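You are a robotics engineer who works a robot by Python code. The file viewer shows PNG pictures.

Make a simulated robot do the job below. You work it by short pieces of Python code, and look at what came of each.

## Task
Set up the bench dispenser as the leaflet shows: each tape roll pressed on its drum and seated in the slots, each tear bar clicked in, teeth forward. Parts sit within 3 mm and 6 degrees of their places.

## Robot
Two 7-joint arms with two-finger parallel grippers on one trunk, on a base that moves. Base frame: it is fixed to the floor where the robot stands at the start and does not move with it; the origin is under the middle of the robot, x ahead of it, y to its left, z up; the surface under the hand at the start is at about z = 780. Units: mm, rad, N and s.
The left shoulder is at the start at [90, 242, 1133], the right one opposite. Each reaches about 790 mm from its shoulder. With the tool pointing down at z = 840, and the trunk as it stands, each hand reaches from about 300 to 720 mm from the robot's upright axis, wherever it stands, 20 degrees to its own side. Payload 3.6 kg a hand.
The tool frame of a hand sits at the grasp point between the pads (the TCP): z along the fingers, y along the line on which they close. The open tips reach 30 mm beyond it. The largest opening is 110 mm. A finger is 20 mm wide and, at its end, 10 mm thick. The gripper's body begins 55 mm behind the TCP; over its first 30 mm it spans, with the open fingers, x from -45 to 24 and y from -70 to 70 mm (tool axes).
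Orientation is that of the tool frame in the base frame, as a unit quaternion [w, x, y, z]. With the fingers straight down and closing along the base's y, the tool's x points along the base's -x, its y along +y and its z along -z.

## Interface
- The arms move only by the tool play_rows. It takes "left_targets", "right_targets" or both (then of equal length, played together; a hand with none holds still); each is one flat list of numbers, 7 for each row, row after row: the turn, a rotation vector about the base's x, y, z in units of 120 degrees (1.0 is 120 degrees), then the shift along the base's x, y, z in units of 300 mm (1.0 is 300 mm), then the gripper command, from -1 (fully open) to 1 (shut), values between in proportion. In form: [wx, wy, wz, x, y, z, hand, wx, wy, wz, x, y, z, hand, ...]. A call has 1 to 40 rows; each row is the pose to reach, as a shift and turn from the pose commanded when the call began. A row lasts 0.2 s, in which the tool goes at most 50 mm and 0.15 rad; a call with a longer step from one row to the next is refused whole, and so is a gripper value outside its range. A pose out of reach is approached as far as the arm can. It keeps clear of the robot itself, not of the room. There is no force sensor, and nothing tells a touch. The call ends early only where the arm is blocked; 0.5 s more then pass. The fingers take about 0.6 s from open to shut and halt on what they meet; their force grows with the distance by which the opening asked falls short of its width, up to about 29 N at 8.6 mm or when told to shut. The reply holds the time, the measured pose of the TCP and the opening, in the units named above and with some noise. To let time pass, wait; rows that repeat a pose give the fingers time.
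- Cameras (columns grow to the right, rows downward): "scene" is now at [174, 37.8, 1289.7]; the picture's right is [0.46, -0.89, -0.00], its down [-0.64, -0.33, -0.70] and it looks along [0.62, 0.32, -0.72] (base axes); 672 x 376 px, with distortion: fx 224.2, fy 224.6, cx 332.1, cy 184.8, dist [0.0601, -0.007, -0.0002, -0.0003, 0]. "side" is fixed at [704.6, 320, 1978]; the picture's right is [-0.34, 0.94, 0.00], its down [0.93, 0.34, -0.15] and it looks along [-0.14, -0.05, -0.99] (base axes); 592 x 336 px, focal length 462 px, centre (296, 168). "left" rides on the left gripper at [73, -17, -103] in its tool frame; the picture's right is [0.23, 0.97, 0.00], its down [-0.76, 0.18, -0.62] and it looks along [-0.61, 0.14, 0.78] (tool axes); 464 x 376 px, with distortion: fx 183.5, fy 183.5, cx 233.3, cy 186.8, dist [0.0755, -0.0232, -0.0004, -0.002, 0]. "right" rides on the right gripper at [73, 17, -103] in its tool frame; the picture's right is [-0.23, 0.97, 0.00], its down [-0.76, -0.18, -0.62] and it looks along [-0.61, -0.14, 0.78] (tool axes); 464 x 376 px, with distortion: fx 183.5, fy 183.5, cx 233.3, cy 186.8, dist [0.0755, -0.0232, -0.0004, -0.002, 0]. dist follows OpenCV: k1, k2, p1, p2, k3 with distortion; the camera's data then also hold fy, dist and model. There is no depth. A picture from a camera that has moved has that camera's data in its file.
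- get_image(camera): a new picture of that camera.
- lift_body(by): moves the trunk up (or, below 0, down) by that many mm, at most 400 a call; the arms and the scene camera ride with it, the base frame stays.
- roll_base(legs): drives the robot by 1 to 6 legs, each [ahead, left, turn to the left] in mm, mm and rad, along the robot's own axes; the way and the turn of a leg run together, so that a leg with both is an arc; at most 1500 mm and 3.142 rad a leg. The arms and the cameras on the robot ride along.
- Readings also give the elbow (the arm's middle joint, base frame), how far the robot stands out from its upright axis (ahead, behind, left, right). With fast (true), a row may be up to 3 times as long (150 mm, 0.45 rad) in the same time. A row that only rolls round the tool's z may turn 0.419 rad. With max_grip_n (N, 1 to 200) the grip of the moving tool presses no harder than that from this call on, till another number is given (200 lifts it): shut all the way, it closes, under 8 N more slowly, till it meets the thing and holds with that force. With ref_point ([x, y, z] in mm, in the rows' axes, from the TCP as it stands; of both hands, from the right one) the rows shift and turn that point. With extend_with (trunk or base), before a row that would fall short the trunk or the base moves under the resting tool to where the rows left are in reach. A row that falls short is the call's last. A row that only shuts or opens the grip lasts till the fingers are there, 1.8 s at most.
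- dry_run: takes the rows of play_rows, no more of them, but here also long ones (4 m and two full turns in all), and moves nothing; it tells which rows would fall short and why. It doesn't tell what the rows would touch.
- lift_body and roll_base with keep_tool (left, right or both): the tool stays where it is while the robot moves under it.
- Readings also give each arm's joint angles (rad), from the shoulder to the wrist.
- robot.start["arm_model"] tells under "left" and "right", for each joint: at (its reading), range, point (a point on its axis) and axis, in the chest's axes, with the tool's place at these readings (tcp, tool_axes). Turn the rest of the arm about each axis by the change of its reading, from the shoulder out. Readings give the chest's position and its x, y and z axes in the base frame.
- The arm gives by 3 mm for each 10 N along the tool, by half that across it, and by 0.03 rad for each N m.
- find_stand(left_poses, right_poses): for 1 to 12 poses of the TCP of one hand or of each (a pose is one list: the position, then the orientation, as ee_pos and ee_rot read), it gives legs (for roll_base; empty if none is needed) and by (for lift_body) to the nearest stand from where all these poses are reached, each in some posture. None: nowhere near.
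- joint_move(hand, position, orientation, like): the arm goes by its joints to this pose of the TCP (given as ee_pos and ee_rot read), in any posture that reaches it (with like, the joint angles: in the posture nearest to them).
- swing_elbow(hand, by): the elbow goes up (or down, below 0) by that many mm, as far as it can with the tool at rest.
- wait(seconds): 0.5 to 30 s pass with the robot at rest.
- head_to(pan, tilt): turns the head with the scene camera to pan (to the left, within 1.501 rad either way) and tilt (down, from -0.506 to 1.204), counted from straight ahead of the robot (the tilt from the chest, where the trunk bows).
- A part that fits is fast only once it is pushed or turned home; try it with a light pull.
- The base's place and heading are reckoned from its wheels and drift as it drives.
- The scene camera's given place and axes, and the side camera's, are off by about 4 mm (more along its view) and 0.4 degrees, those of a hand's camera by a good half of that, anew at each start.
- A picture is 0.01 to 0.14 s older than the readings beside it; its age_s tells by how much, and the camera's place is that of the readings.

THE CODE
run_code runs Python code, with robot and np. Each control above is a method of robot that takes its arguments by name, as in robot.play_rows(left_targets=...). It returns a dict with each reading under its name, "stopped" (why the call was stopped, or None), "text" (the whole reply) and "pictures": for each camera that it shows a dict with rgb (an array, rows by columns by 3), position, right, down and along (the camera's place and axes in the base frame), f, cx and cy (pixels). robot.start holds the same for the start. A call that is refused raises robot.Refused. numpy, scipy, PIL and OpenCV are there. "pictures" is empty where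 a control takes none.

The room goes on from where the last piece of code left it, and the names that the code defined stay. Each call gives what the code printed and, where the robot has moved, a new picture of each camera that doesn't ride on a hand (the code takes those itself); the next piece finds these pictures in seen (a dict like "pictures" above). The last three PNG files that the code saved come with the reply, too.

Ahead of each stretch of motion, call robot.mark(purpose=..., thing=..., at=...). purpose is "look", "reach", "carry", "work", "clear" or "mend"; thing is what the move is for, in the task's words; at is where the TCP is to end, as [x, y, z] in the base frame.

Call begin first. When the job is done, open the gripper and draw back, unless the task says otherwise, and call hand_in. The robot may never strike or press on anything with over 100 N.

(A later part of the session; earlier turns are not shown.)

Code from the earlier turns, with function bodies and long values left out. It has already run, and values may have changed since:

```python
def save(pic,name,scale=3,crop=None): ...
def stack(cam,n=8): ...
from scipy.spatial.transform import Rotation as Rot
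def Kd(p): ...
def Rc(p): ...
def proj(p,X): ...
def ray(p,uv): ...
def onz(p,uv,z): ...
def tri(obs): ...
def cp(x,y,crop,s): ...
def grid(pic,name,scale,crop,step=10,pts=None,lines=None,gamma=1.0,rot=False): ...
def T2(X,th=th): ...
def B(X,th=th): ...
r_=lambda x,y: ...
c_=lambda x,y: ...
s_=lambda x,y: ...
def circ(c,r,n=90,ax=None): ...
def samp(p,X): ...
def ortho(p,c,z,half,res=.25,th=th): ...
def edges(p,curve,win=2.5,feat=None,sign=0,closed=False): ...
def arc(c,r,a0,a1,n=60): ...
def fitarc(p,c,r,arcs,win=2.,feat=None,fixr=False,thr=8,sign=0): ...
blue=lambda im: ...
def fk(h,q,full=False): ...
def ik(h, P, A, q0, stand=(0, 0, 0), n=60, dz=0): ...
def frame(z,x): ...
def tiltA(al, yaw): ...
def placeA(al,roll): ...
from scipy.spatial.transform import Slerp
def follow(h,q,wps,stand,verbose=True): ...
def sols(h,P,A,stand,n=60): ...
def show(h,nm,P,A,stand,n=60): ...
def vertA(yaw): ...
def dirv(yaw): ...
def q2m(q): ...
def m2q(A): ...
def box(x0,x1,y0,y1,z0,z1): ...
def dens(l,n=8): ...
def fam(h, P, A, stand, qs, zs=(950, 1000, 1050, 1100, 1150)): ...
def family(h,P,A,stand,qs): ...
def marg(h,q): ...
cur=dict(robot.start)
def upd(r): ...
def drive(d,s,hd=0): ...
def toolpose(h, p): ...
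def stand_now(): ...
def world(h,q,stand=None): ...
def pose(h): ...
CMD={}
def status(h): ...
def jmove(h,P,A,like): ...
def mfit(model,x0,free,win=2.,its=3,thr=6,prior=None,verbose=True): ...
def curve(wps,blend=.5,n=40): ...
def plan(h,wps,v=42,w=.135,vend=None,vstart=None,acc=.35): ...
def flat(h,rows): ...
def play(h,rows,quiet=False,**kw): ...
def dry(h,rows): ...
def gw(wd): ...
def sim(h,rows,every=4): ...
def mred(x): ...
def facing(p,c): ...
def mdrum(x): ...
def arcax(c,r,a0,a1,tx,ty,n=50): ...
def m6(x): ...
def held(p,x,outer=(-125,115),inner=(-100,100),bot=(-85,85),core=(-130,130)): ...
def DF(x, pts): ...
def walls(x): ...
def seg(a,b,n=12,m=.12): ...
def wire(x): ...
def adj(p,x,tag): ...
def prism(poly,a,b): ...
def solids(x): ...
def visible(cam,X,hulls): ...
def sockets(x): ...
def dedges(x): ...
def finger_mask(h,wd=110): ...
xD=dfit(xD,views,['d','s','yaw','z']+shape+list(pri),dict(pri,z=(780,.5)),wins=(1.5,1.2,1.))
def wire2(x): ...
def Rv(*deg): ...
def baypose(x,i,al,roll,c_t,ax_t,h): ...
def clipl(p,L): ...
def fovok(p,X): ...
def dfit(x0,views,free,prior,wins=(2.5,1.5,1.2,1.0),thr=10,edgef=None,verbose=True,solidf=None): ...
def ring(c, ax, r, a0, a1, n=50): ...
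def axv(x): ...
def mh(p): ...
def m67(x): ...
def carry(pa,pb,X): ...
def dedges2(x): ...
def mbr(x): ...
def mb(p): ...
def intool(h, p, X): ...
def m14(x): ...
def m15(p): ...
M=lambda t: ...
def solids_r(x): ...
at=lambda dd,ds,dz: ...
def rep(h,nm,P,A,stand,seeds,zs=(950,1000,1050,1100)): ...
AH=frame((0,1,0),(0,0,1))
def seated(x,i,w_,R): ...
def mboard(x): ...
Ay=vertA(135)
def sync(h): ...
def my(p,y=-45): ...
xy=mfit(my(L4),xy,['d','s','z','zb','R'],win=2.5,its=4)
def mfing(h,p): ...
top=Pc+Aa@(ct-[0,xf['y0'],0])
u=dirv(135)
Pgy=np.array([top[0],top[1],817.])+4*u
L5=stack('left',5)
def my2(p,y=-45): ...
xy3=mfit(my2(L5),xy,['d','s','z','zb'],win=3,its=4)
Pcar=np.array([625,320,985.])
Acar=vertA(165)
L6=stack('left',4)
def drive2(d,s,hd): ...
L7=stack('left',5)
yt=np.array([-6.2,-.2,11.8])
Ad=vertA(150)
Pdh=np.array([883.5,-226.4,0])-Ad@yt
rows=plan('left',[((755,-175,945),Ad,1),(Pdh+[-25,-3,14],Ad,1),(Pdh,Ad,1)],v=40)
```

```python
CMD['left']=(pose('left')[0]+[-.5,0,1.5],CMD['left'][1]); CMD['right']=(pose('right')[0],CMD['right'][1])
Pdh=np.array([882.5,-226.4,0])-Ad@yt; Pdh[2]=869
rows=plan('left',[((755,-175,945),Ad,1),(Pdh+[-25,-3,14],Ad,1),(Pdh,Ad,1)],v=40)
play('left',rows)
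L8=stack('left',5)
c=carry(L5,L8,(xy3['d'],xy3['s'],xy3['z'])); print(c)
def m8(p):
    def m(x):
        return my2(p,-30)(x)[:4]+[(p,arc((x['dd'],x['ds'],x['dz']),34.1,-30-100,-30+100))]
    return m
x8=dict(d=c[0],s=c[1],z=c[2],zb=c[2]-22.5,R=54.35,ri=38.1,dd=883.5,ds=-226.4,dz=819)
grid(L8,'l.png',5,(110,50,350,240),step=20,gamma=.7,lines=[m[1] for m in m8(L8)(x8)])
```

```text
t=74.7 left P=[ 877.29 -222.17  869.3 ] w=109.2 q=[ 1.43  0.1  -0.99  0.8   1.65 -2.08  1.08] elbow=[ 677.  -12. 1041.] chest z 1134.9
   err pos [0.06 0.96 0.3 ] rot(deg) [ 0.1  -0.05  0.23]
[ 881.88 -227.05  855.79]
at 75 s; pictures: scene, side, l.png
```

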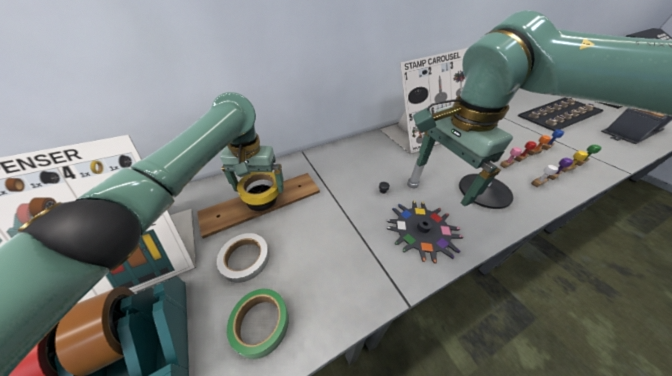

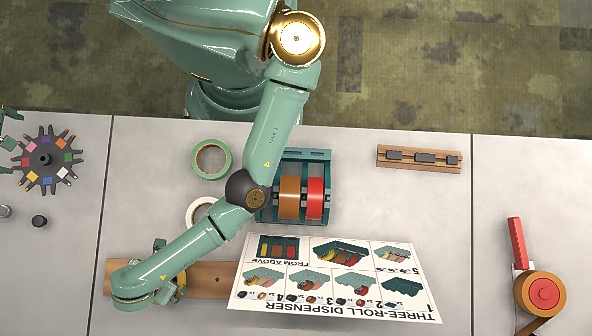

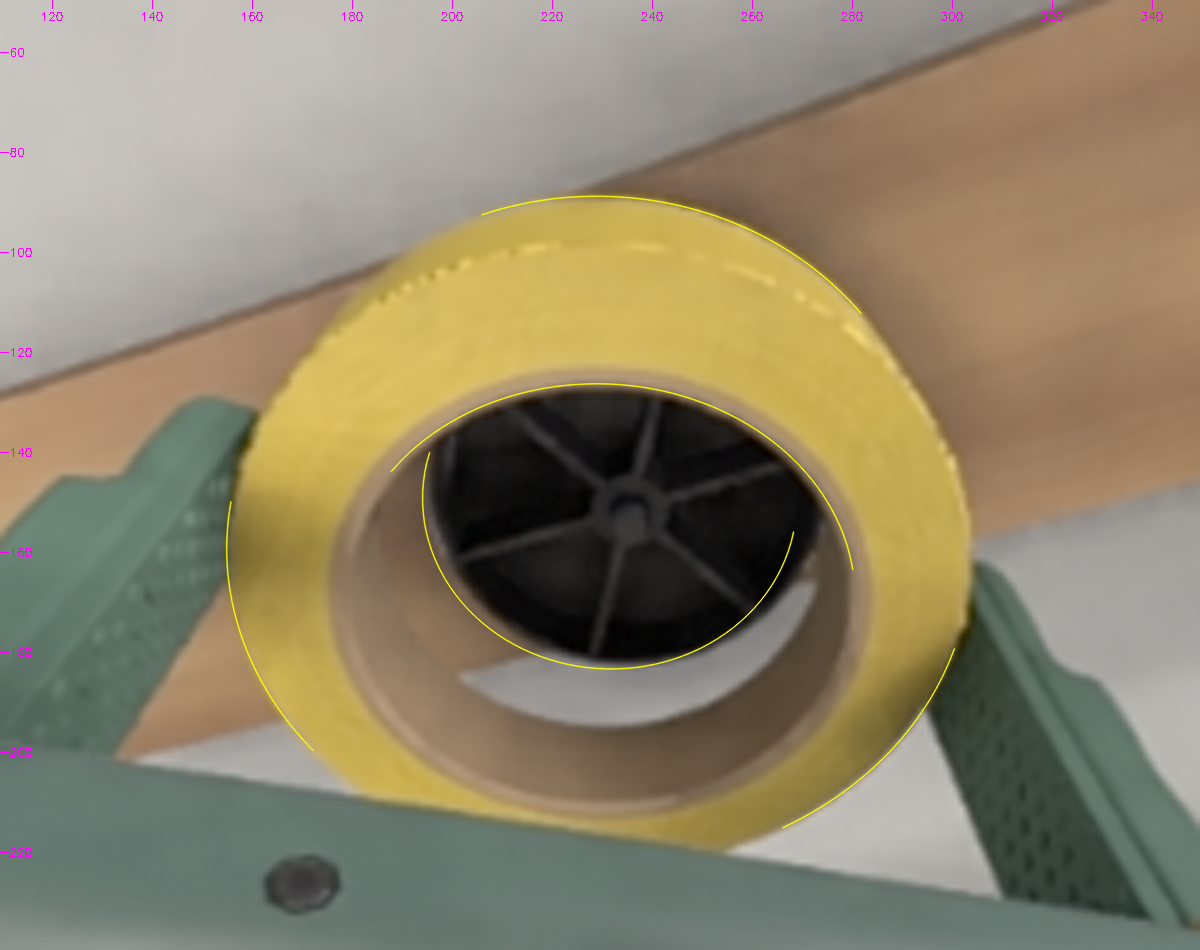

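```python
def m8(p):
    def m(x):
        return my2(p,-30)(x)[:4]+[(p,arc((x['d'],x['s'],x['zb']),38.1,-65,5)),(p,arc((x['dd'],x['ds'],x['dz']),x['rt'],-30-85,-30+85))]
    return m
print('hub',[T2(onz(L8,cp(630,508,(110,50),5),z)) for z in(817,819,821)])
x8=dict(x8,dd=881.5,ds=-222,dz=819,rt=36.2)
x8=mfit(m8(L8),x8,['d','s','z','zb','dd','ds','rt'],win=2,its=4)
grid(L8,'l.png',9,(165,115,295,215),step=20,gamma=.55,lines=[m[1] for m in m8(L8)(x8)]+[arc((x8['dd'],x8['ds'],819),7.2,0,360),arc((x8['dd'],x8['ds'],819),34.1,0,360)])
print(T2(L8['position']))
```

```text
hub [array([ 882.87, -222.28,  817.  ]), array([ 881.85, -222.01,  819.  ]), array([ 880.84, -221.74,  821.  ])]
{'d': (882.16, 0.08), 's': (-227.12, 0.07), 'z': (855.83, 0.11), 'zb': (833.37, 0.19), 'dd': (882.16, 0.35), 'ds': (-222.34, 0.25), 'rt': (35.57, 0.28)} rms 0.32 356
[ 804.91 -201.3   970.3 ]
at 75 s; pictures: l.png
```

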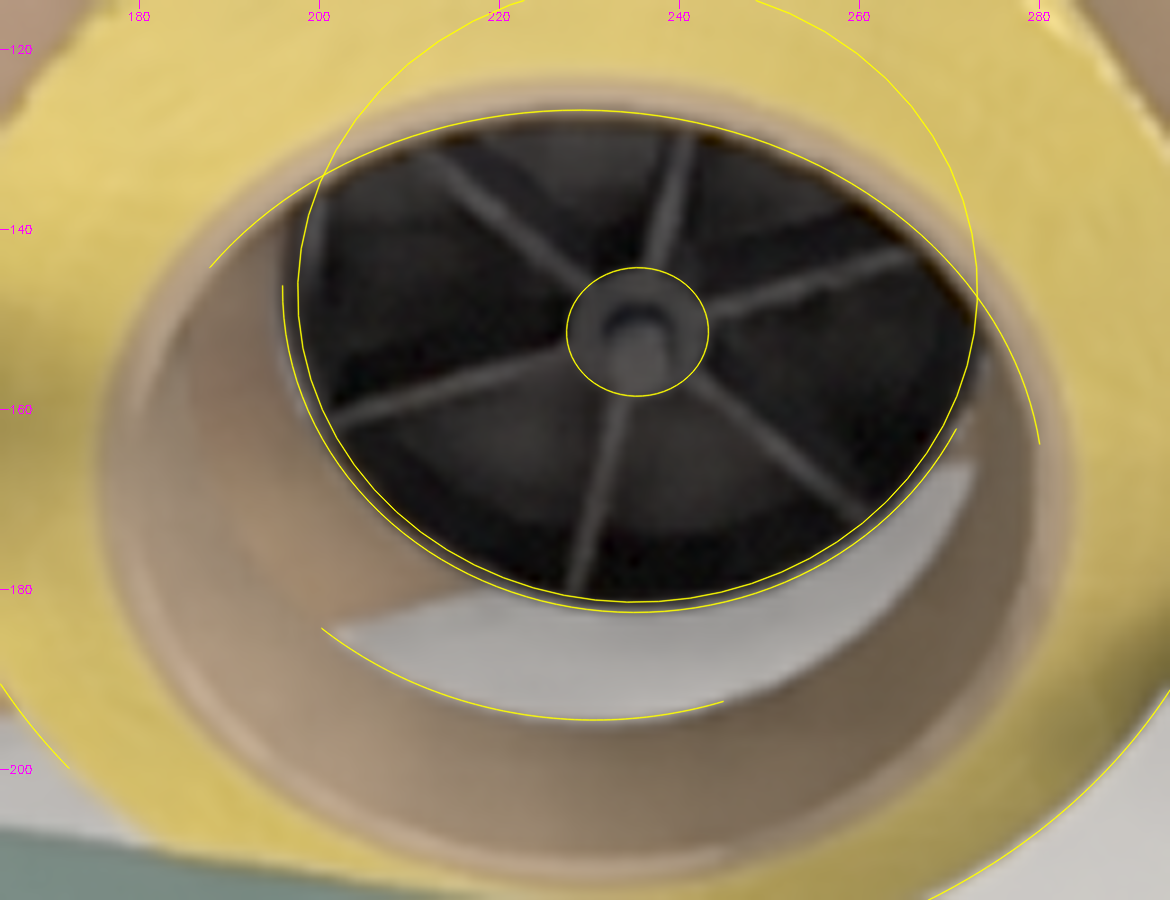

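```python
sh=np.array([.3,4.7,0]); Pp=Pdh+sh; Pp[2]=822
rows=[(Pdh+sh*.6+[0,0,-2],Ad,1),(Pdh+sh+[0,0,-5],Ad,1)]+[(Pdh+sh+[0,0,-z],Ad,1) for z in (9,13,17,23,30,37,42,45,47)]
robot.mark(purpose='work',thing='yellow tape roll pressed on its drum',at=B(Pp).tolist())
play('left',rows)
L9=stack('left',5)
c=carry(L8,L9,(x8['d'],x8['s'],x8['z'])); print(c)
def m9(p): return lambda x:[(p,arc((x['dd'],x['ds'],x['dz']),34.1,-180,180,90))]+my2(p,-30)(x)[:2]+my2(p,-30)(x)[3:4]
x9y=mfit(m9(L9),dict(x8,d=c[0],s=c[1],z=c[2],zb=c[2]-22.5,dd=c[0],ds=c[1],dz=c[2]+3),['dd','ds','dz'],win=2.5,its=4)
grid(L9,'l.png',5,(110,50,350,240),step=20,gamma=.7,lines=[m[1] for m in m9(L9)(x9y)])
C9=stack('scene',4); grid(C9,'c1.png',14,(225,165,295,220),gamma=.7)
```

```text
t=77.0 left P=[ 878.95 -219.23  829.6 ] w=109.2 q=[ 1.38  0.08 -1.    0.73  1.55 -1.96  0.98] elbow=[ 672.  -20. 1026.] chest z 1136.4
   err pos [ 1.42 -0.8   7.6 ] rot(deg) [0.   0.   0.23]
[ 884.66 -222.25  815.07]
{'dd': (885.88, 0.3), 'ds': (-222.75, 0.16), 'dz': (815.96, 0.69)} rms 0.46 242
at 77 s; pictures: scene, side, l.png, c1.png
```

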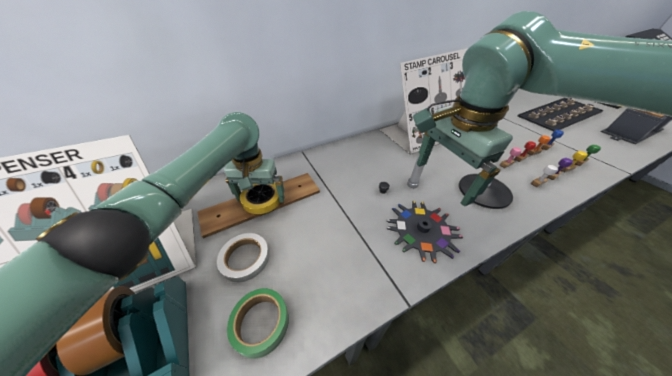

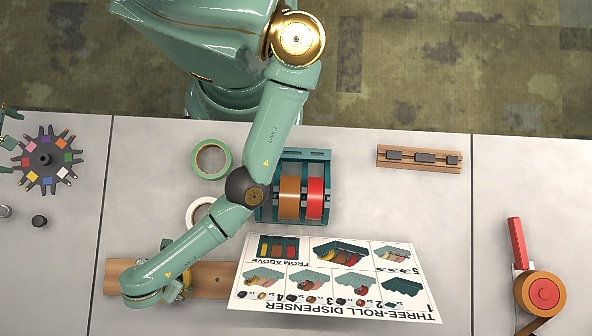

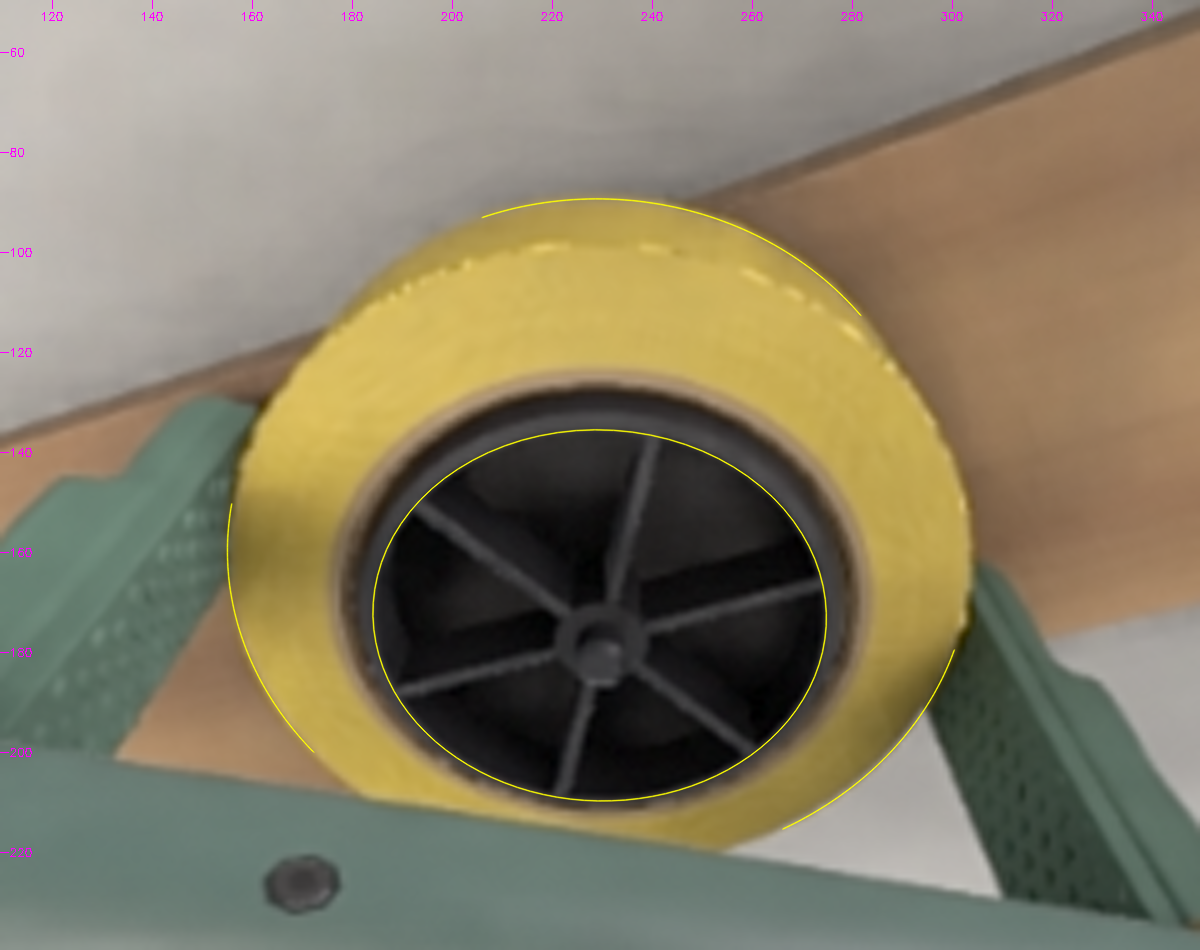

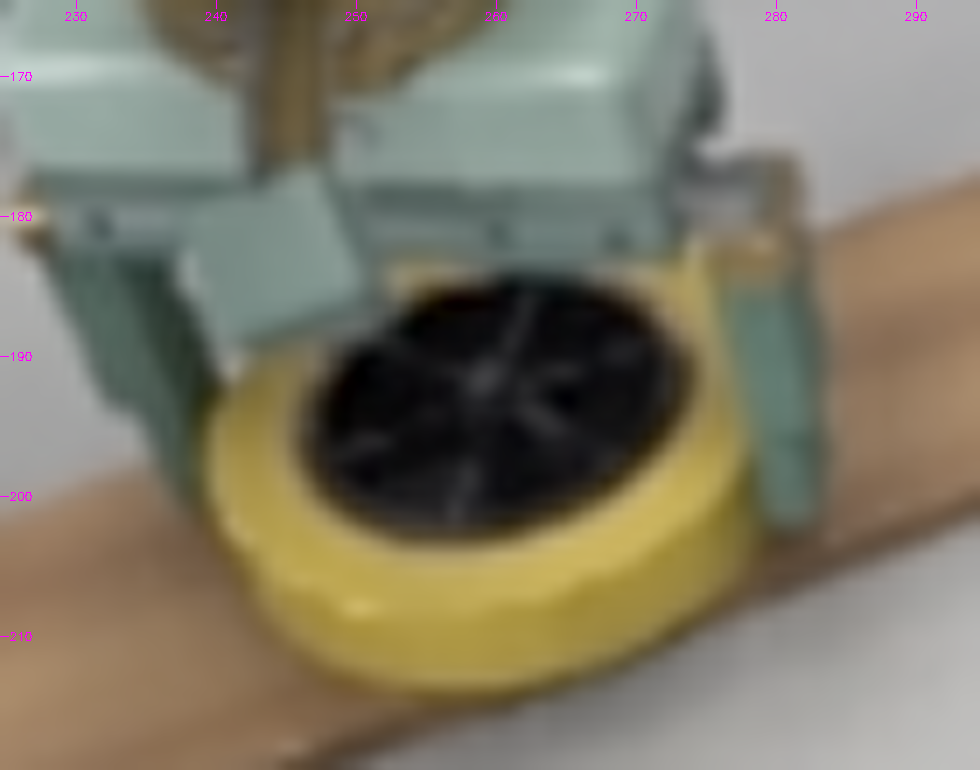

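```python
P1=Pp+[0,0,7]; u=dirv(150)
robot.mark(purpose='clear',thing='yellow tape roll',at=B((678,92,980)).tolist())
play('left',[(Pp+[0,0,4],Ad,1),(P1,Ad,-1.),(P1,Ad,-1.)])
Aw=vertA(159); Pw=np.array([678,92,980.])
rows=plan('left',[(P1+22*u+[0,0,1],Ad,-1,8),(P1+45*u+[0,0,55],Ad,-1),((745,-150,965),vertA(154),-1),(Pw,Aw,-1)],v=45,vstart=(9,16))
dry('left',rows); sim('left',rows,3)
play('left',rows)
C10=stack('scene',4); grid(C10,'c1.png',14,(225,165,295,220),gamma=.7)
```

```text
t=77.8 left P=[ 877.46 -218.97  829.4 ] w=109.9 q=[ 1.37  0.09 -0.99  0.76  1.56 -1.97  0.99] elbow=[ 674.  -10. 1024.] chest z 1134.3
   err pos [-0.07 -0.54  0.4 ] rot(deg) [ 0.1  -0.05  0.11]
14 rows: every row is in reach
2 [ 854. -205.  843.] 0.0 [ 1.31  0.21 -1.    1.06  1.68 -2.12  1.21] [ 679.   25. 1009.]
5 [ 786. -170.  930.] 0.0 [ 1.4   0.45 -1.08  1.59  2.14 -2.4   1.77] [ 695.   94. 1041.]
8 [724. -68. 969.] 0.0 [ 1.47  0.83 -1.12  2.06  2.39 -2.38  1.98] [ 677.  206. 1077.]
11 [689.  53. 978.] 0.0 [ 1.32  1.28 -0.94  2.31  2.43 -2.27  1.77] [ 595.  318. 1100.]
13 [678.  92. 980.] 0.0 [ 1.24  1.45 -0.87  2.36  2.4  -2.16  1.61] [ 554.  349. 1120.]
t=81.1 left P=[679.3   92.95 979.3 ] w=109.9 q=[ 1.35  1.45 -0.97  2.34  2.4  -2.16  1.61] elbow=[ 556.  346. 1119.] chest z 1134.2
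   err pos [ 1.3   0.95 -0.7 ] rot(deg) [ 0.14 -0.29  0.19]
at 81 s; pictures: scene, side, c1.png
```

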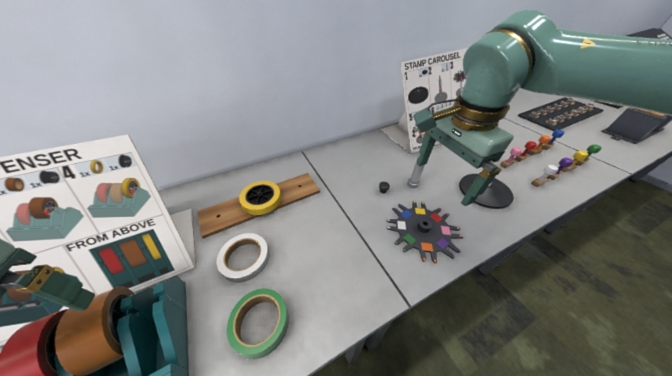

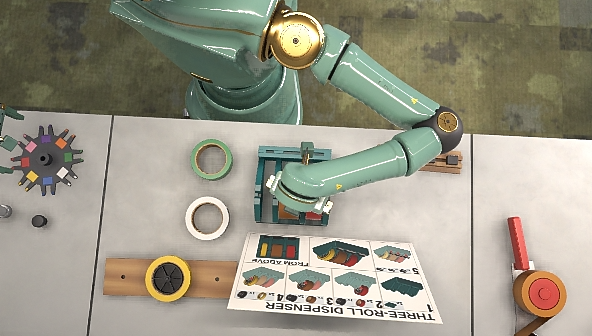

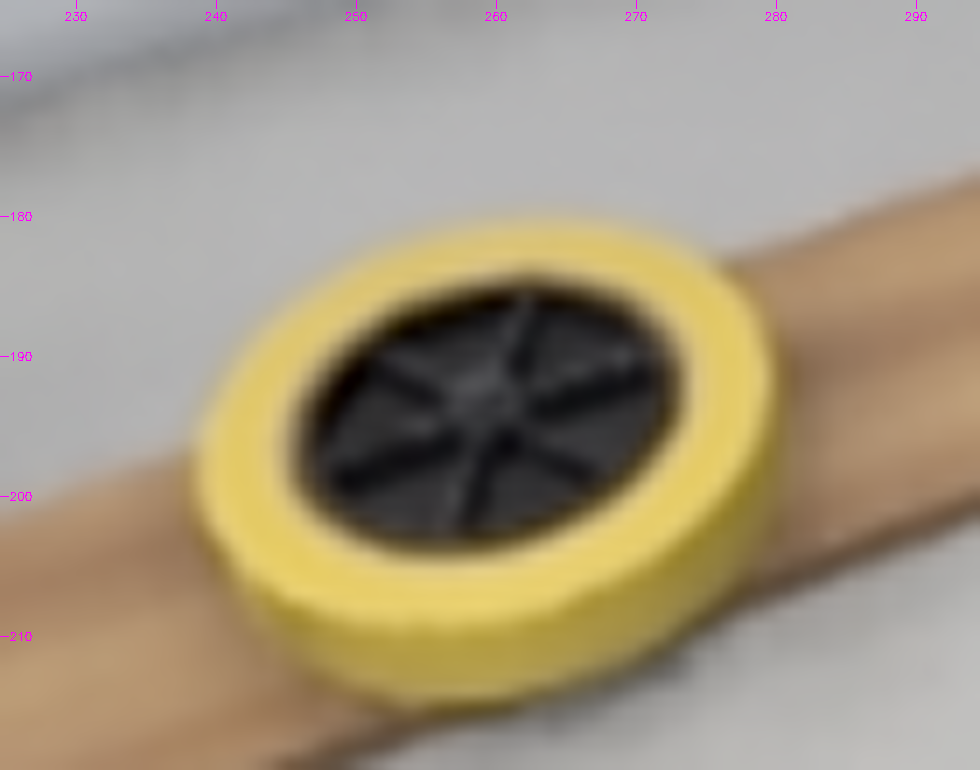

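```python
L10=stack('left',5)
grid(L10,'l.png',3.3,(0,0,464,240),step=20,gamma=.8)
robot.mark(purpose='reach',thing='yellow tape roll with drum',at=B((878,-205,828)).tolist())
drive2(218,25,np.radians(-.7))
CMD['left']=(pose('left')[0],CMD['left'][1]); CMD['right']=(pose('right')[0],CMD['right'][1])
Ar=vertA(110); u=dirv(110); cy=np.array([883.,-224,815]); Ph=cy+42*u; Ph[2]=872
rows=plan('right',[(Ph+[-45,-10,45],Ar,-1),(Ph,Ar,-1)],v=42)
dry('right',rows); sim('right',rows,2)
```

```text
time: 83.1
left_ee_pos: [444.5, 520.3, 978.8]
left_ee_rot: [0.0, -0.125, 0.992, 0.003]
left_gripper_width: 109.9
left_joint angles: [1.351, 1.445, -0.974, 2.339, 2.407, -2.159, 1.607]
left_elbow: [198.1, 656.6, 1123.1]
right_ee_pos: [739.5, -51.0, 999.0]
right_ee_rot: [-0.001, 0.488, 0.873, 0.001]
right_gripper_width: 109.6
right_joint angles: [2.054, 0.998, -1.742, 1.894, -2.028, 1.932, -1.581]
right_elbow: [599.8, -304.7, 1177.7]
trunk travel left (down, up): [-248.0, 515.0]
robot x, y, heading: [198.2, 90.2, 0.279]
stands out: [554.0, 315.0, 617.0, 558.0]
chest position: [266.3, 107.2, 1134.2]
chest axes: [[0.9418, 0.271, -0.199], [-0.2765, 0.961, 0.0003], [0.1913, 0.0547, 0.98]]
head pan, tilt: [-0.148, 0.78]
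stand [216.2   26.05   0.  ] -1.614477515850033
t=83.1 left P=[581.02 361.54 978.8 ] w=109.9 q=[ 1.35  1.45 -0.97  2.34  2.41 -2.16  1.61] elbow=[ 387.  566. 1123.] chest z 1134.2
   err pos [ 2.32 -0.44 -1.2 ] rot(deg) [ 0.34 -0.06  0.17]
t=83.1 right P=[ 689.46 -272.22  999.  ] w=109.6 q=[ 2.05  1.   -1.74  1.89 -2.03  1.93 -1.58] elbow=[ 480. -472. 1178.] chest z 1134.2
   err pos [ 1.92  0.02 -0.3 ] rot(deg) [ 0.16 -0.01  0.22]
8 rows: every row is in reach
1 [ 722. -253.  979.] 0.0 [ 1.98  0.89 -1.75  1.77 -2.03  1.86 -1.59] [ 509. -449. 1175.]
3 [ 783. -218.  941.] 0.0 [ 1.88  0.67 -1.75  1.48 -2.02  1.77 -1.66] [ 557. -398. 1158.]
5 [ 842. -191.  899.] 0.0 [ 1.78  0.43 -1.75  1.08 -2.    1.7  -1.82] [ 593. -332. 1130.]
7 [ 869. -185.  872.] 0.0 [ 1.71  0.3  -1.75  0.82 -1.97  1.66 -1.93] [ 604. -292. 1111.]
at 83 s; pictures: scene, side, l.png
```

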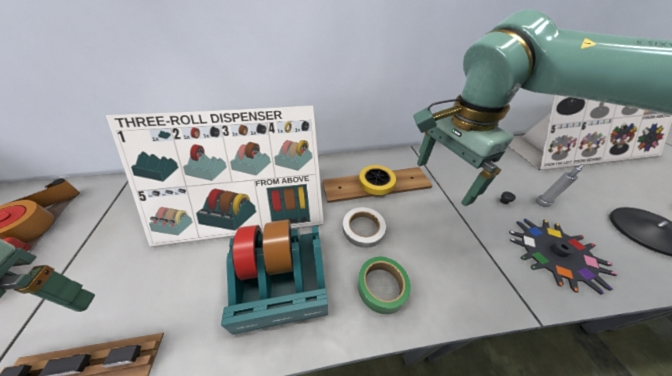

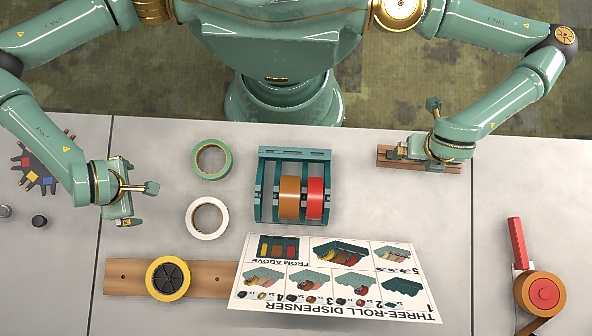

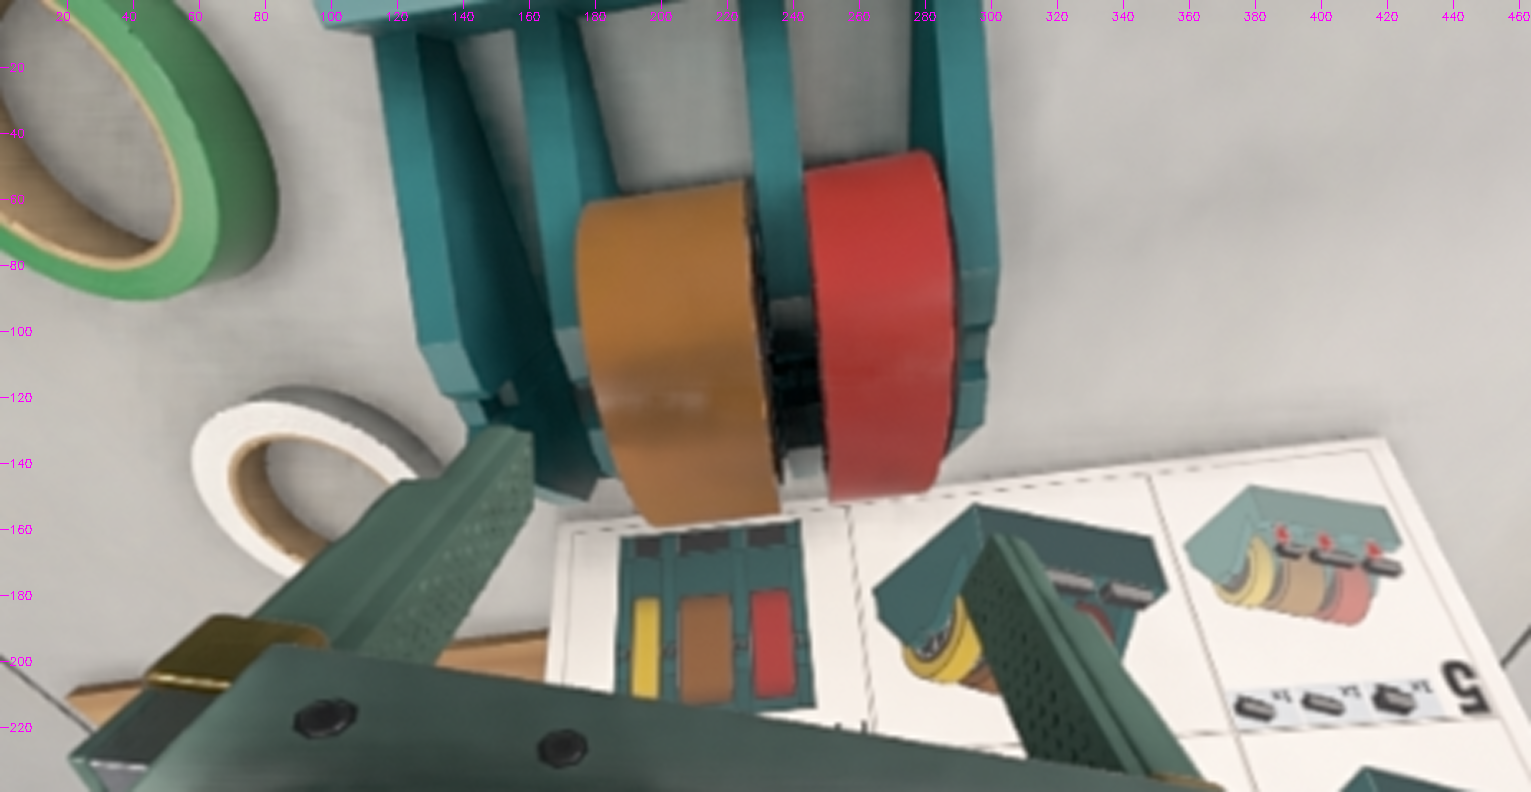

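```python
play('right',rows)
R21=stack('right',5)
def myr(p,y=-70):
    def m(x):
        c=(x['d'],x['s'],x['z']); b=(x['d'],x['s'],x['z']-22.5)
        return [(p,arc(c,x['R'],y+50,y+105)),(p,arc(c,x['R'],y-105,y-50)),(p,arc(b,x['R'],y+140,y+220)),(p,arc((x['d'],x['s'],x['z']+x['pr']),34.1,y+70,y+290,80))]
    return m
xr=dict(d=883,s=-224,z=817,R=54.35,pr=3.2)
grid(R21,'r.png',6,(140,80,340,240),step=20,gamma=.7,lines=[m[1] for m in myr(R21)(xr)])
```

```text
t=85.1 right P=[ 868.04 -184.51  873.3 ] w=109.6 q=[ 1.72  0.3  -1.76  0.81 -1.97  1.68 -1.94] elbow=[ 602. -292. 1109.] chest z 1134.2
   err pos [-0.59  0.03  1.3 ] rot(deg) [-0.    0.16  0.04]
at 85 s; pictures: scene, side, r.png
```

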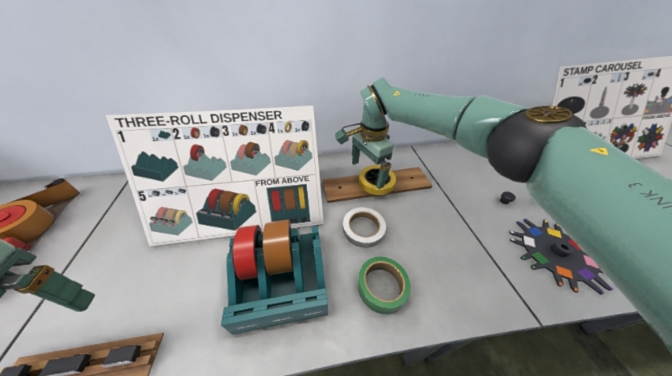

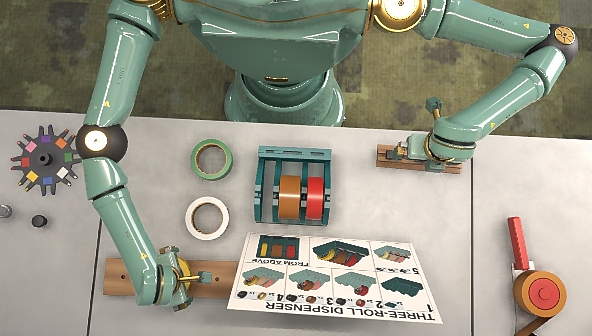

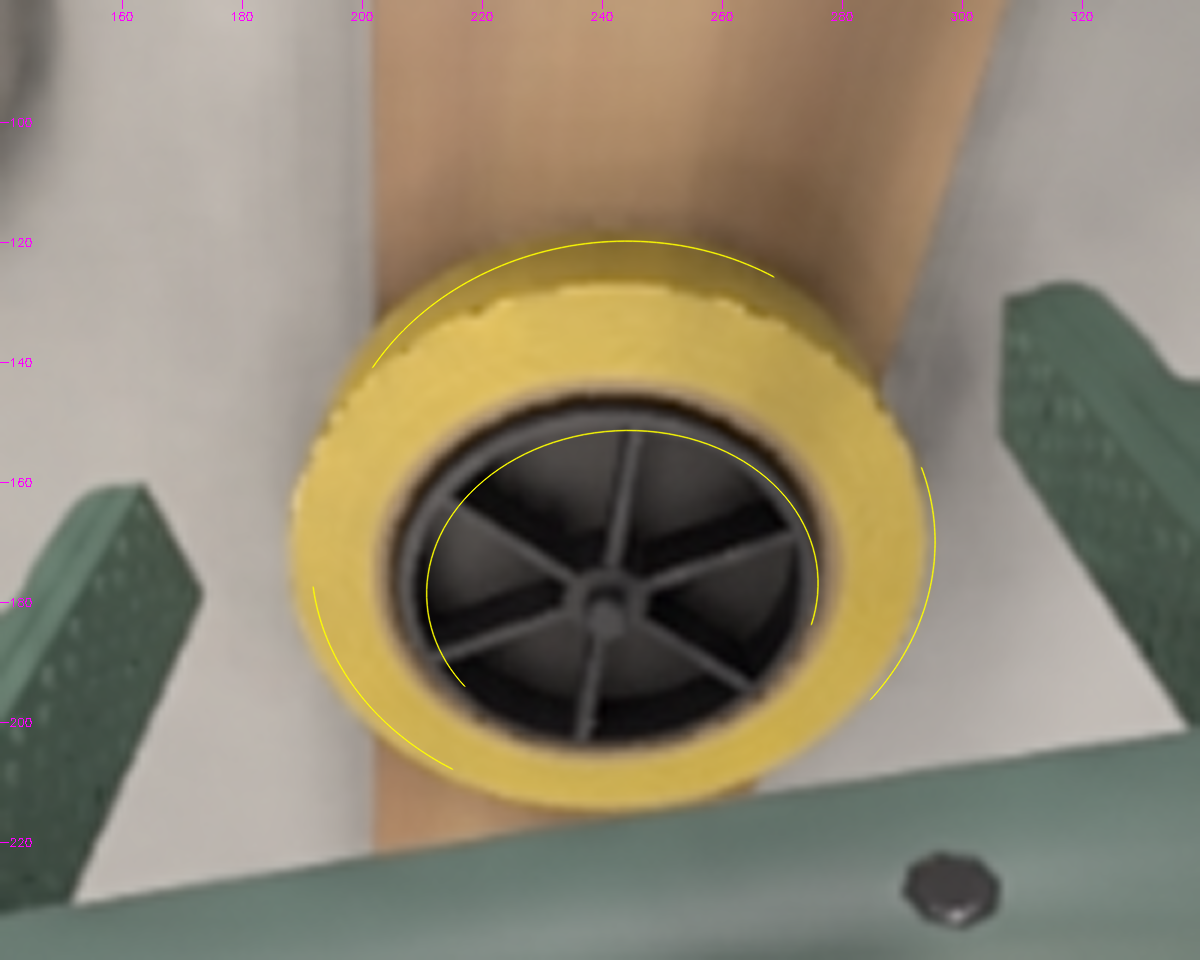

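```python
def myr(p,y=-70):
    def m(x):
        c=(x['d'],x['s'],x['z']); b=(x['d'],x['s'],x['z']-22.5)
        return [(p,arc(c,x['R'],y+35,y+105)),(p,arc(c,x['R'],y-105,y-35)),(p,arc(c,x['R']-.6,y+140,y+220)),(p,arc((x['d'],x['s'],x['z']+x['pr']),34.1,y+70,y+290,80)),(p,arc((x['d'],x['s'],x['z']+x['pr']),7.4,y+80,y+280,20))]
    return m
hub=T2(onz(R21,cp(606,598,(140,80),6),820.5)); print(hub)
xr=dict(d=hub[0],s=hub[1],z=817.5,R=55.3,pr=3.2)
xr=mfit(myr(R21),xr,['d','s','z','R','pr'],win=1.6,its=4)
grid(R21,'r.png',8,(175,110,310,225),step=20,gamma=.7,lines=[m[1] for m in myr(R21)(xr)])
ct=intool('right',R21,(xr['d'],xr['s'],xr['z'])); print(ct)
```

```text
[ 880.13 -222.42  820.5 ]
{'d': (880.36, 0.06), 's': (-224.29, 0.23), 'z': (815.86, 0.35), 'R': (55.86, 0.13), 'pr': (3.07, 0.21)} rms 0.23 276
[-41.08  -1.95  56.95]
at 85 s; pictures: r.png
```

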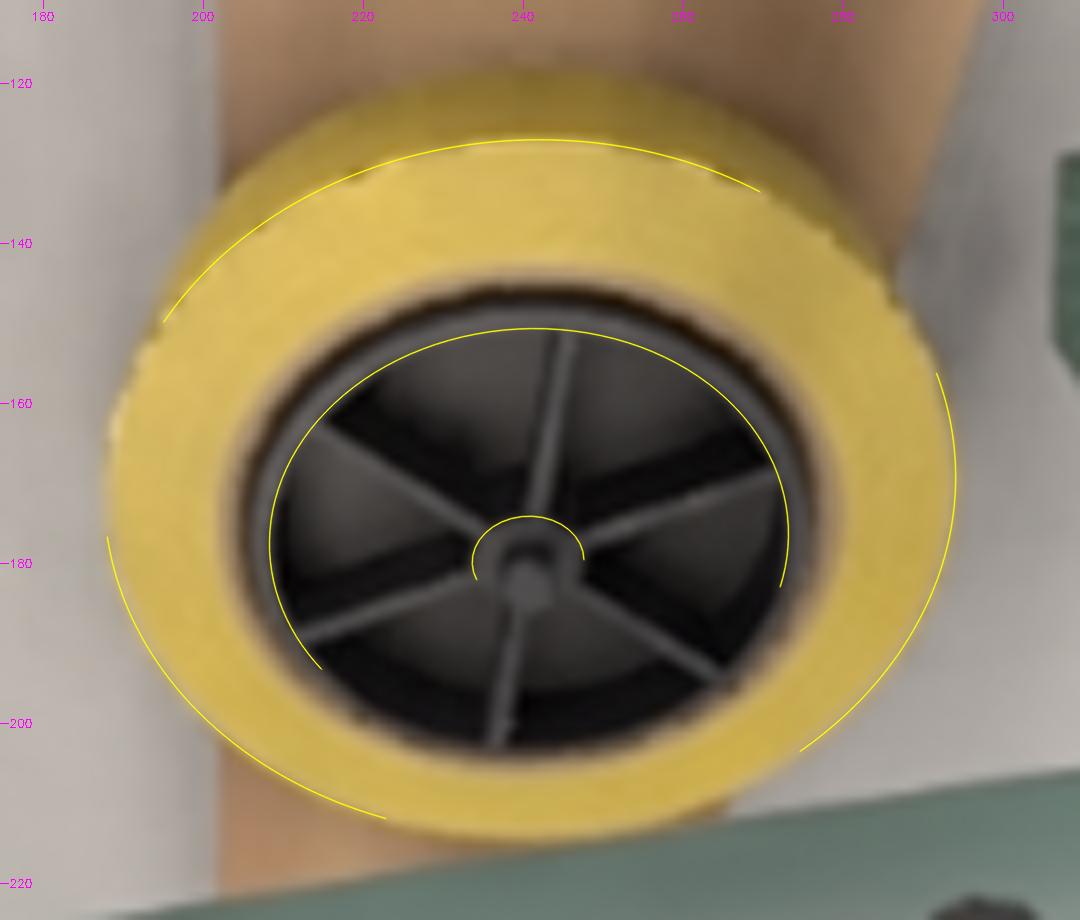

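```python
Pc,Ac=CMD['right']; cyc=Pc+Ac@np.array([-42,-2.2,57.7]); u=dirv(110)
Pgy=cyc+19*u+[0,0,12]; print(Pgy)
rows=plan('right',[(Pgy+14*u,Ar,-1,8),(Pgy,Ar,-1)],v=16,vend=(6,14))
dry('right',rows)
robot.mark(purpose='reach',thing='yellow tape roll with drum',at=B(Pgy).tolist())
play('right',rows)
R22=stack('right',4)
def myr2(p,y=-70):
    def m(x):
        c=(x['d'],x['s'],x['z'])
        return [(p,arc(c,x['R'],y+70,y+105)),(p,arc(c,x['R'],y-105,y-70)),(p,arc(c,x['R']-.6,y+140,y+220)),(p,arc((x['d'],x['s'],x['z']+x['pr']),34.1,y+70,y+290,80)),(p,arc((x['d'],x['s'],x['z']+x['pr']),7.4,y+80,y+280,20))]
    return m
xr2=mfit(myr2(R22),xr,['d','s','z','R'],win=3,its=5); print(intool('right',R22,(xr2['d'],xr2['s'],xr2['z'])))
grid(R22,'r.png',5,(120,60,360,240),step=20,gamma=.7,lines=[m[1] for m in myr2(R22)(xr2)])
```

```text
[ 874.43 -206.9   826.3 ]
7 rows: every row is in reach
t=86.9 right P=[ 873.75 -207.51  826.2 ] w=109.6 q=[ 1.63  0.26 -1.75  0.66 -1.95  1.59 -2.02] elbow=[ 602. -282. 1081.] chest z 1134.2
   err pos [-0.68 -0.61 -0.1 ] rot(deg) [-0.    0.16  0.04]
{'d': (880.09, 0.05), 's': (-224.17, 0.15), 'z': (817.65, 0.22), 'R': (55.82, 0.11)} rms 0.3 267
[-17.48  -0.23   8.75]
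at 87 s; pictures: scene, side, r.png
```

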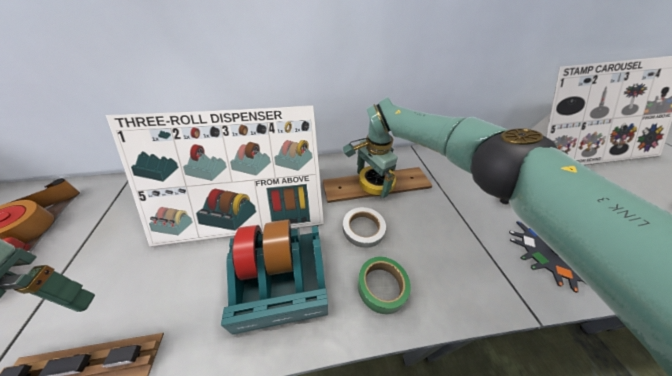

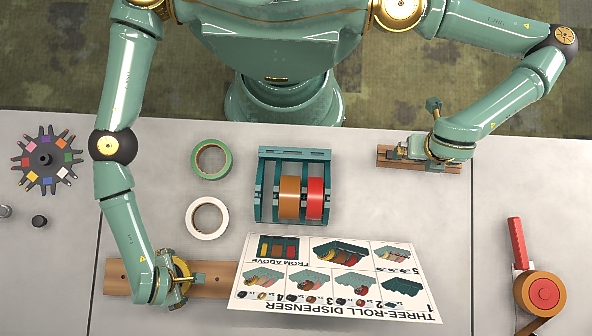

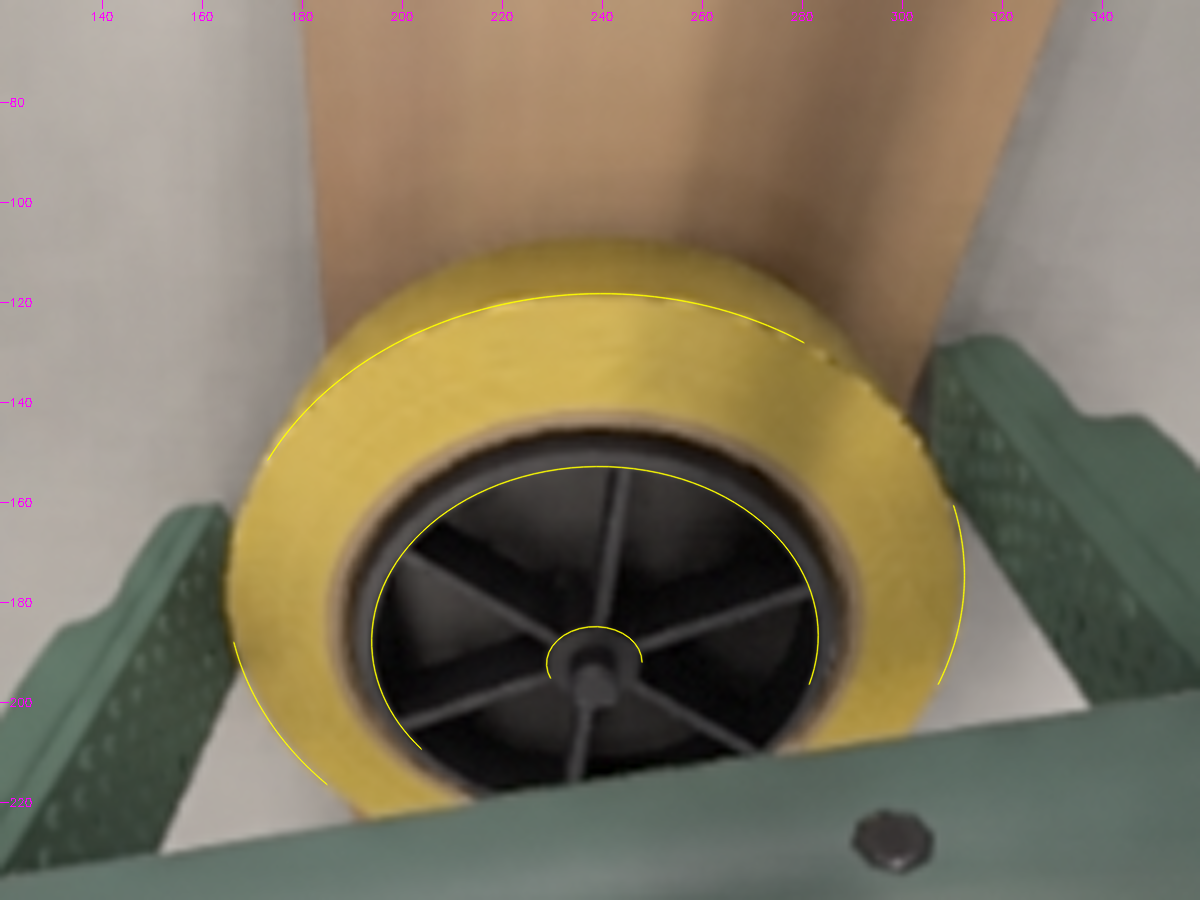

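```python
play('right',[(Pgy,Ar,1.0)])
assert cur['right_gripper_width']>100
robot.mark(purpose='carry',thing='yellow tape roll with drum to the right slots',at=B((675,-12,872)).tolist())
play('right',plan('right',[(Pgy+[0,0,24],Ar,1)],v=12))
R23=stack('right',4); c=carry(R22,R23,(xr2['d'],xr2['s'],xr2['z']))
xr3=mfit(myr2(R23),dict(xr2,d=c[0],s=c[1],z=c[2]),['d','s','z','pr'],win=2.5,its=4); print(intool('right',R23,(xr3['d'],xr3['s'],xr3['z'])))
grid(R23,'r.png',5,(120,60,360,240),step=20,gamma=.7,lines=[m[1] for m in myr2(R23)(xr3)])
```

```text
t=87.9 right P=[ 873.79 -207.42  826.4 ] w=107.3 q=[ 1.63  0.26 -1.75  0.66 -1.95  1.59 -2.02] elbow=[ 602. -282. 1081.] chest z 1134.2
   err pos [-0.65 -0.52  0.1 ] rot(deg) [-0.    0.16  0.04]
t=89.1 right P=[ 874.62 -208.1   851.1 ] w=107.3 q=[ 1.68  0.28 -1.76  0.7  -1.95  1.63 -2.02] elbow=[ 605. -289. 1098.] chest z 1134.2
   err pos [ 0.18 -1.2   0.8 ] rot(deg) [-0.09  0.24  0.04]
{'d': (880.33, 0.04), 's': (-222.63, 0.06), 'z': (841.49, 0.09), 'pr': (3.27, 0.17)} rms 0.27 264
[-17.4    0.49   9.12]
at 89 s; pictures: scene, side, r.png
```

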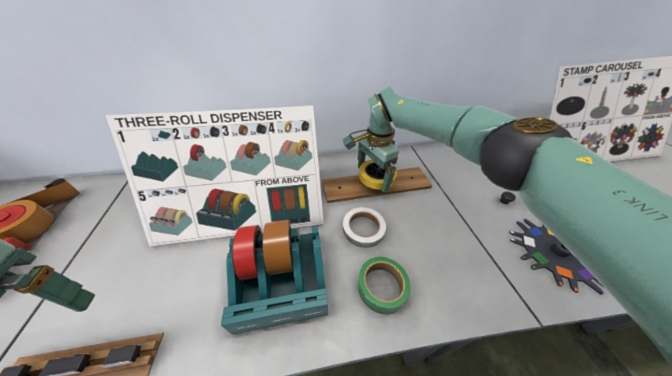

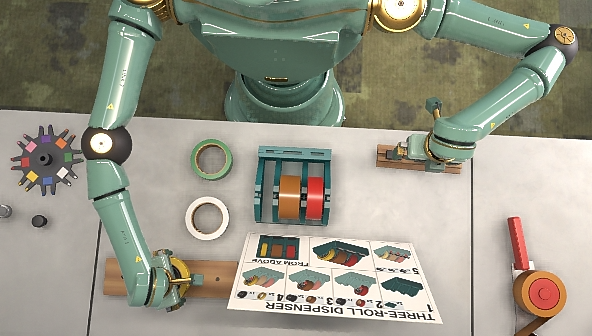

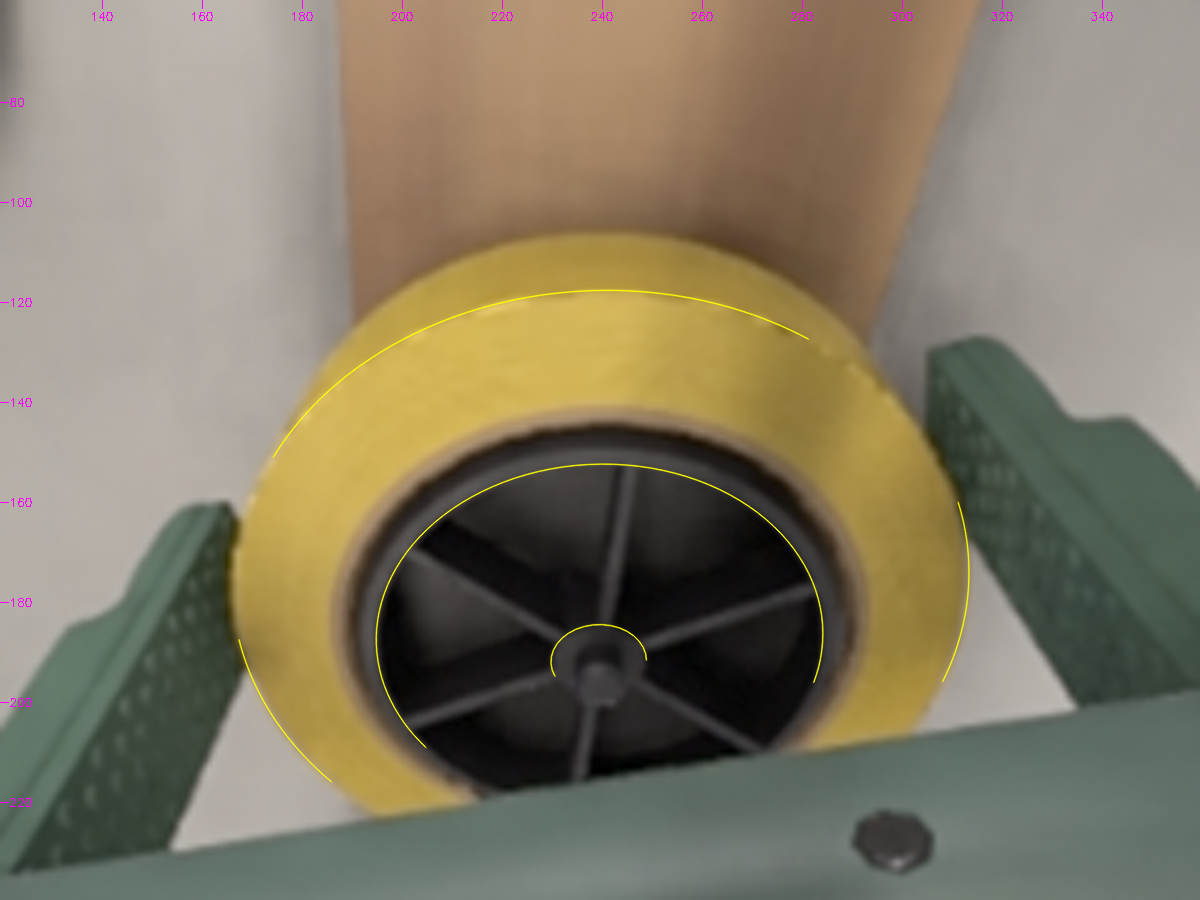

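```python
top_t=np.array([-17.4,.49,9.1])+[-1.5,-.3,2.]; ax_t=np.array([0,0,-1.]); c_t=top_t+[0,0,11.]
def hpose(x,roll,h):
    W=walls(x); c=T2(DF(x,[(0,(W[0][1]+W[1][0])/2,h)]))[0]
    A=Rv(0,0,x['yaw'])@Rv(0,roll,0)@AH
    return c-A@c_t,A
C11=stack('scene',5); L11=stack('left',5)
mkl=finger_mask('left')
def solids_rb(x):
    W=walls(x); t=np.linspace(0,2*np.pi,24,endpoint=False); o=solids(x)
    for i,R_,w_ in((2,52.6,36),(1,53.7,48)): o.append(DF(x,[(R_*np.cos(a),s,72+R_*np.sin(a)) for a in t for s in(W[i][1]+1.5,W[i][1]+w_+3)]))
    return o
xE=dfit(dict(xD,d=667.5,s=-14,hs=68.3),[(L11,'_',mkl,1)],['d','s','yaw','z'],{'z':(780,1),'yaw':(-.8,.7)},wins=(4,3,2,1.2),solidf=solids_rb)
grid(L11,'l.png',3.3,(0,0,464,240),step=20,gamma=.8,lines=clipl(L11,wire2(xE)))
Phov,Ab=hpose(xE,12,156.5); print(Phov)
sl=Slerp([0,1],Rot.from_matrix([Ar,Ab])); M=lambda t:sl(t).as_matrix()
rows=plan('right',[((835,-205,915),M(.1),1),((700,-120,975),M(.75),1),(Phov+[0,-15,14],M(.98),1),(Phov,Ab,1)],v=38,w=.12)
dry('right',rows); sim('right',rows,2)
q,e,el=ik('right',Phov-[0,0,85],Ab,[1.5,.6,-2.,1.6,.2,.9,-2.5],stand_now()); print(q,e,el)
```

```text
{'d': 668.91, 's': -13.53, 'yaw': -0.26, 'z': 784.91} rms 0.75 [71]
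[672.27  -6.52 959.93]
17 rows: every row is in reach
1 [ 854. -206.  883.] 0.0 [ 1.73  0.42 -1.72  0.94 -1.92  1.67 -1.93] [ 593. -329. 1116.]
3 [ 819. -193.  917.] 0.0 [ 1.72  0.58 -1.61  1.16 -1.81  1.69 -1.83] [ 573. -373. 1120.]
5 [ 789. -175.  935.] 0.0 [ 1.65  0.69 -1.48  1.31 -1.67  1.64 -1.73] [ 552. -404. 1106.]
7 [ 759. -157.  949.] 0.0 [ 1.54  0.78 -1.35  1.45 -1.52  1.55 -1.62] [ 530. -427. 1084.]
9 [ 732. -136.  960.] 0.0 [ 1.4   0.85 -1.23  1.59 -1.35  1.4  -1.53] [ 507. -443. 1060.]
11 [ 705. -109.  970.] 0.0 [ 1.23  0.89 -1.12  1.72 -1.17  1.21 -1.45] [ 486. -451. 1034.]
13 [684. -64. 974.] 0.0 [ 1.06  0.84 -1.04  1.83 -1.03  0.98 -1.39] [ 475. -442.  998.]
15 [672. -15. 968.] 0.0 [ 0.93  0.72 -1.    1.86 -0.95  0.8  -1.39] [ 472. -413.  957.]
16 [672.  -7. 960.] 0.0 [ 0.9   0.7  -1.    1.84 -0.95  0.79 -1.41] [ 472. -406.  949.]
[ 1.44  0.66 -1.98  1.64  0.26  0.83 -2.54] 3.1942980101130354e-05 [ 540.28 -396.64 1037.89]
at 89 s; pictures: scene, side, l.png
```

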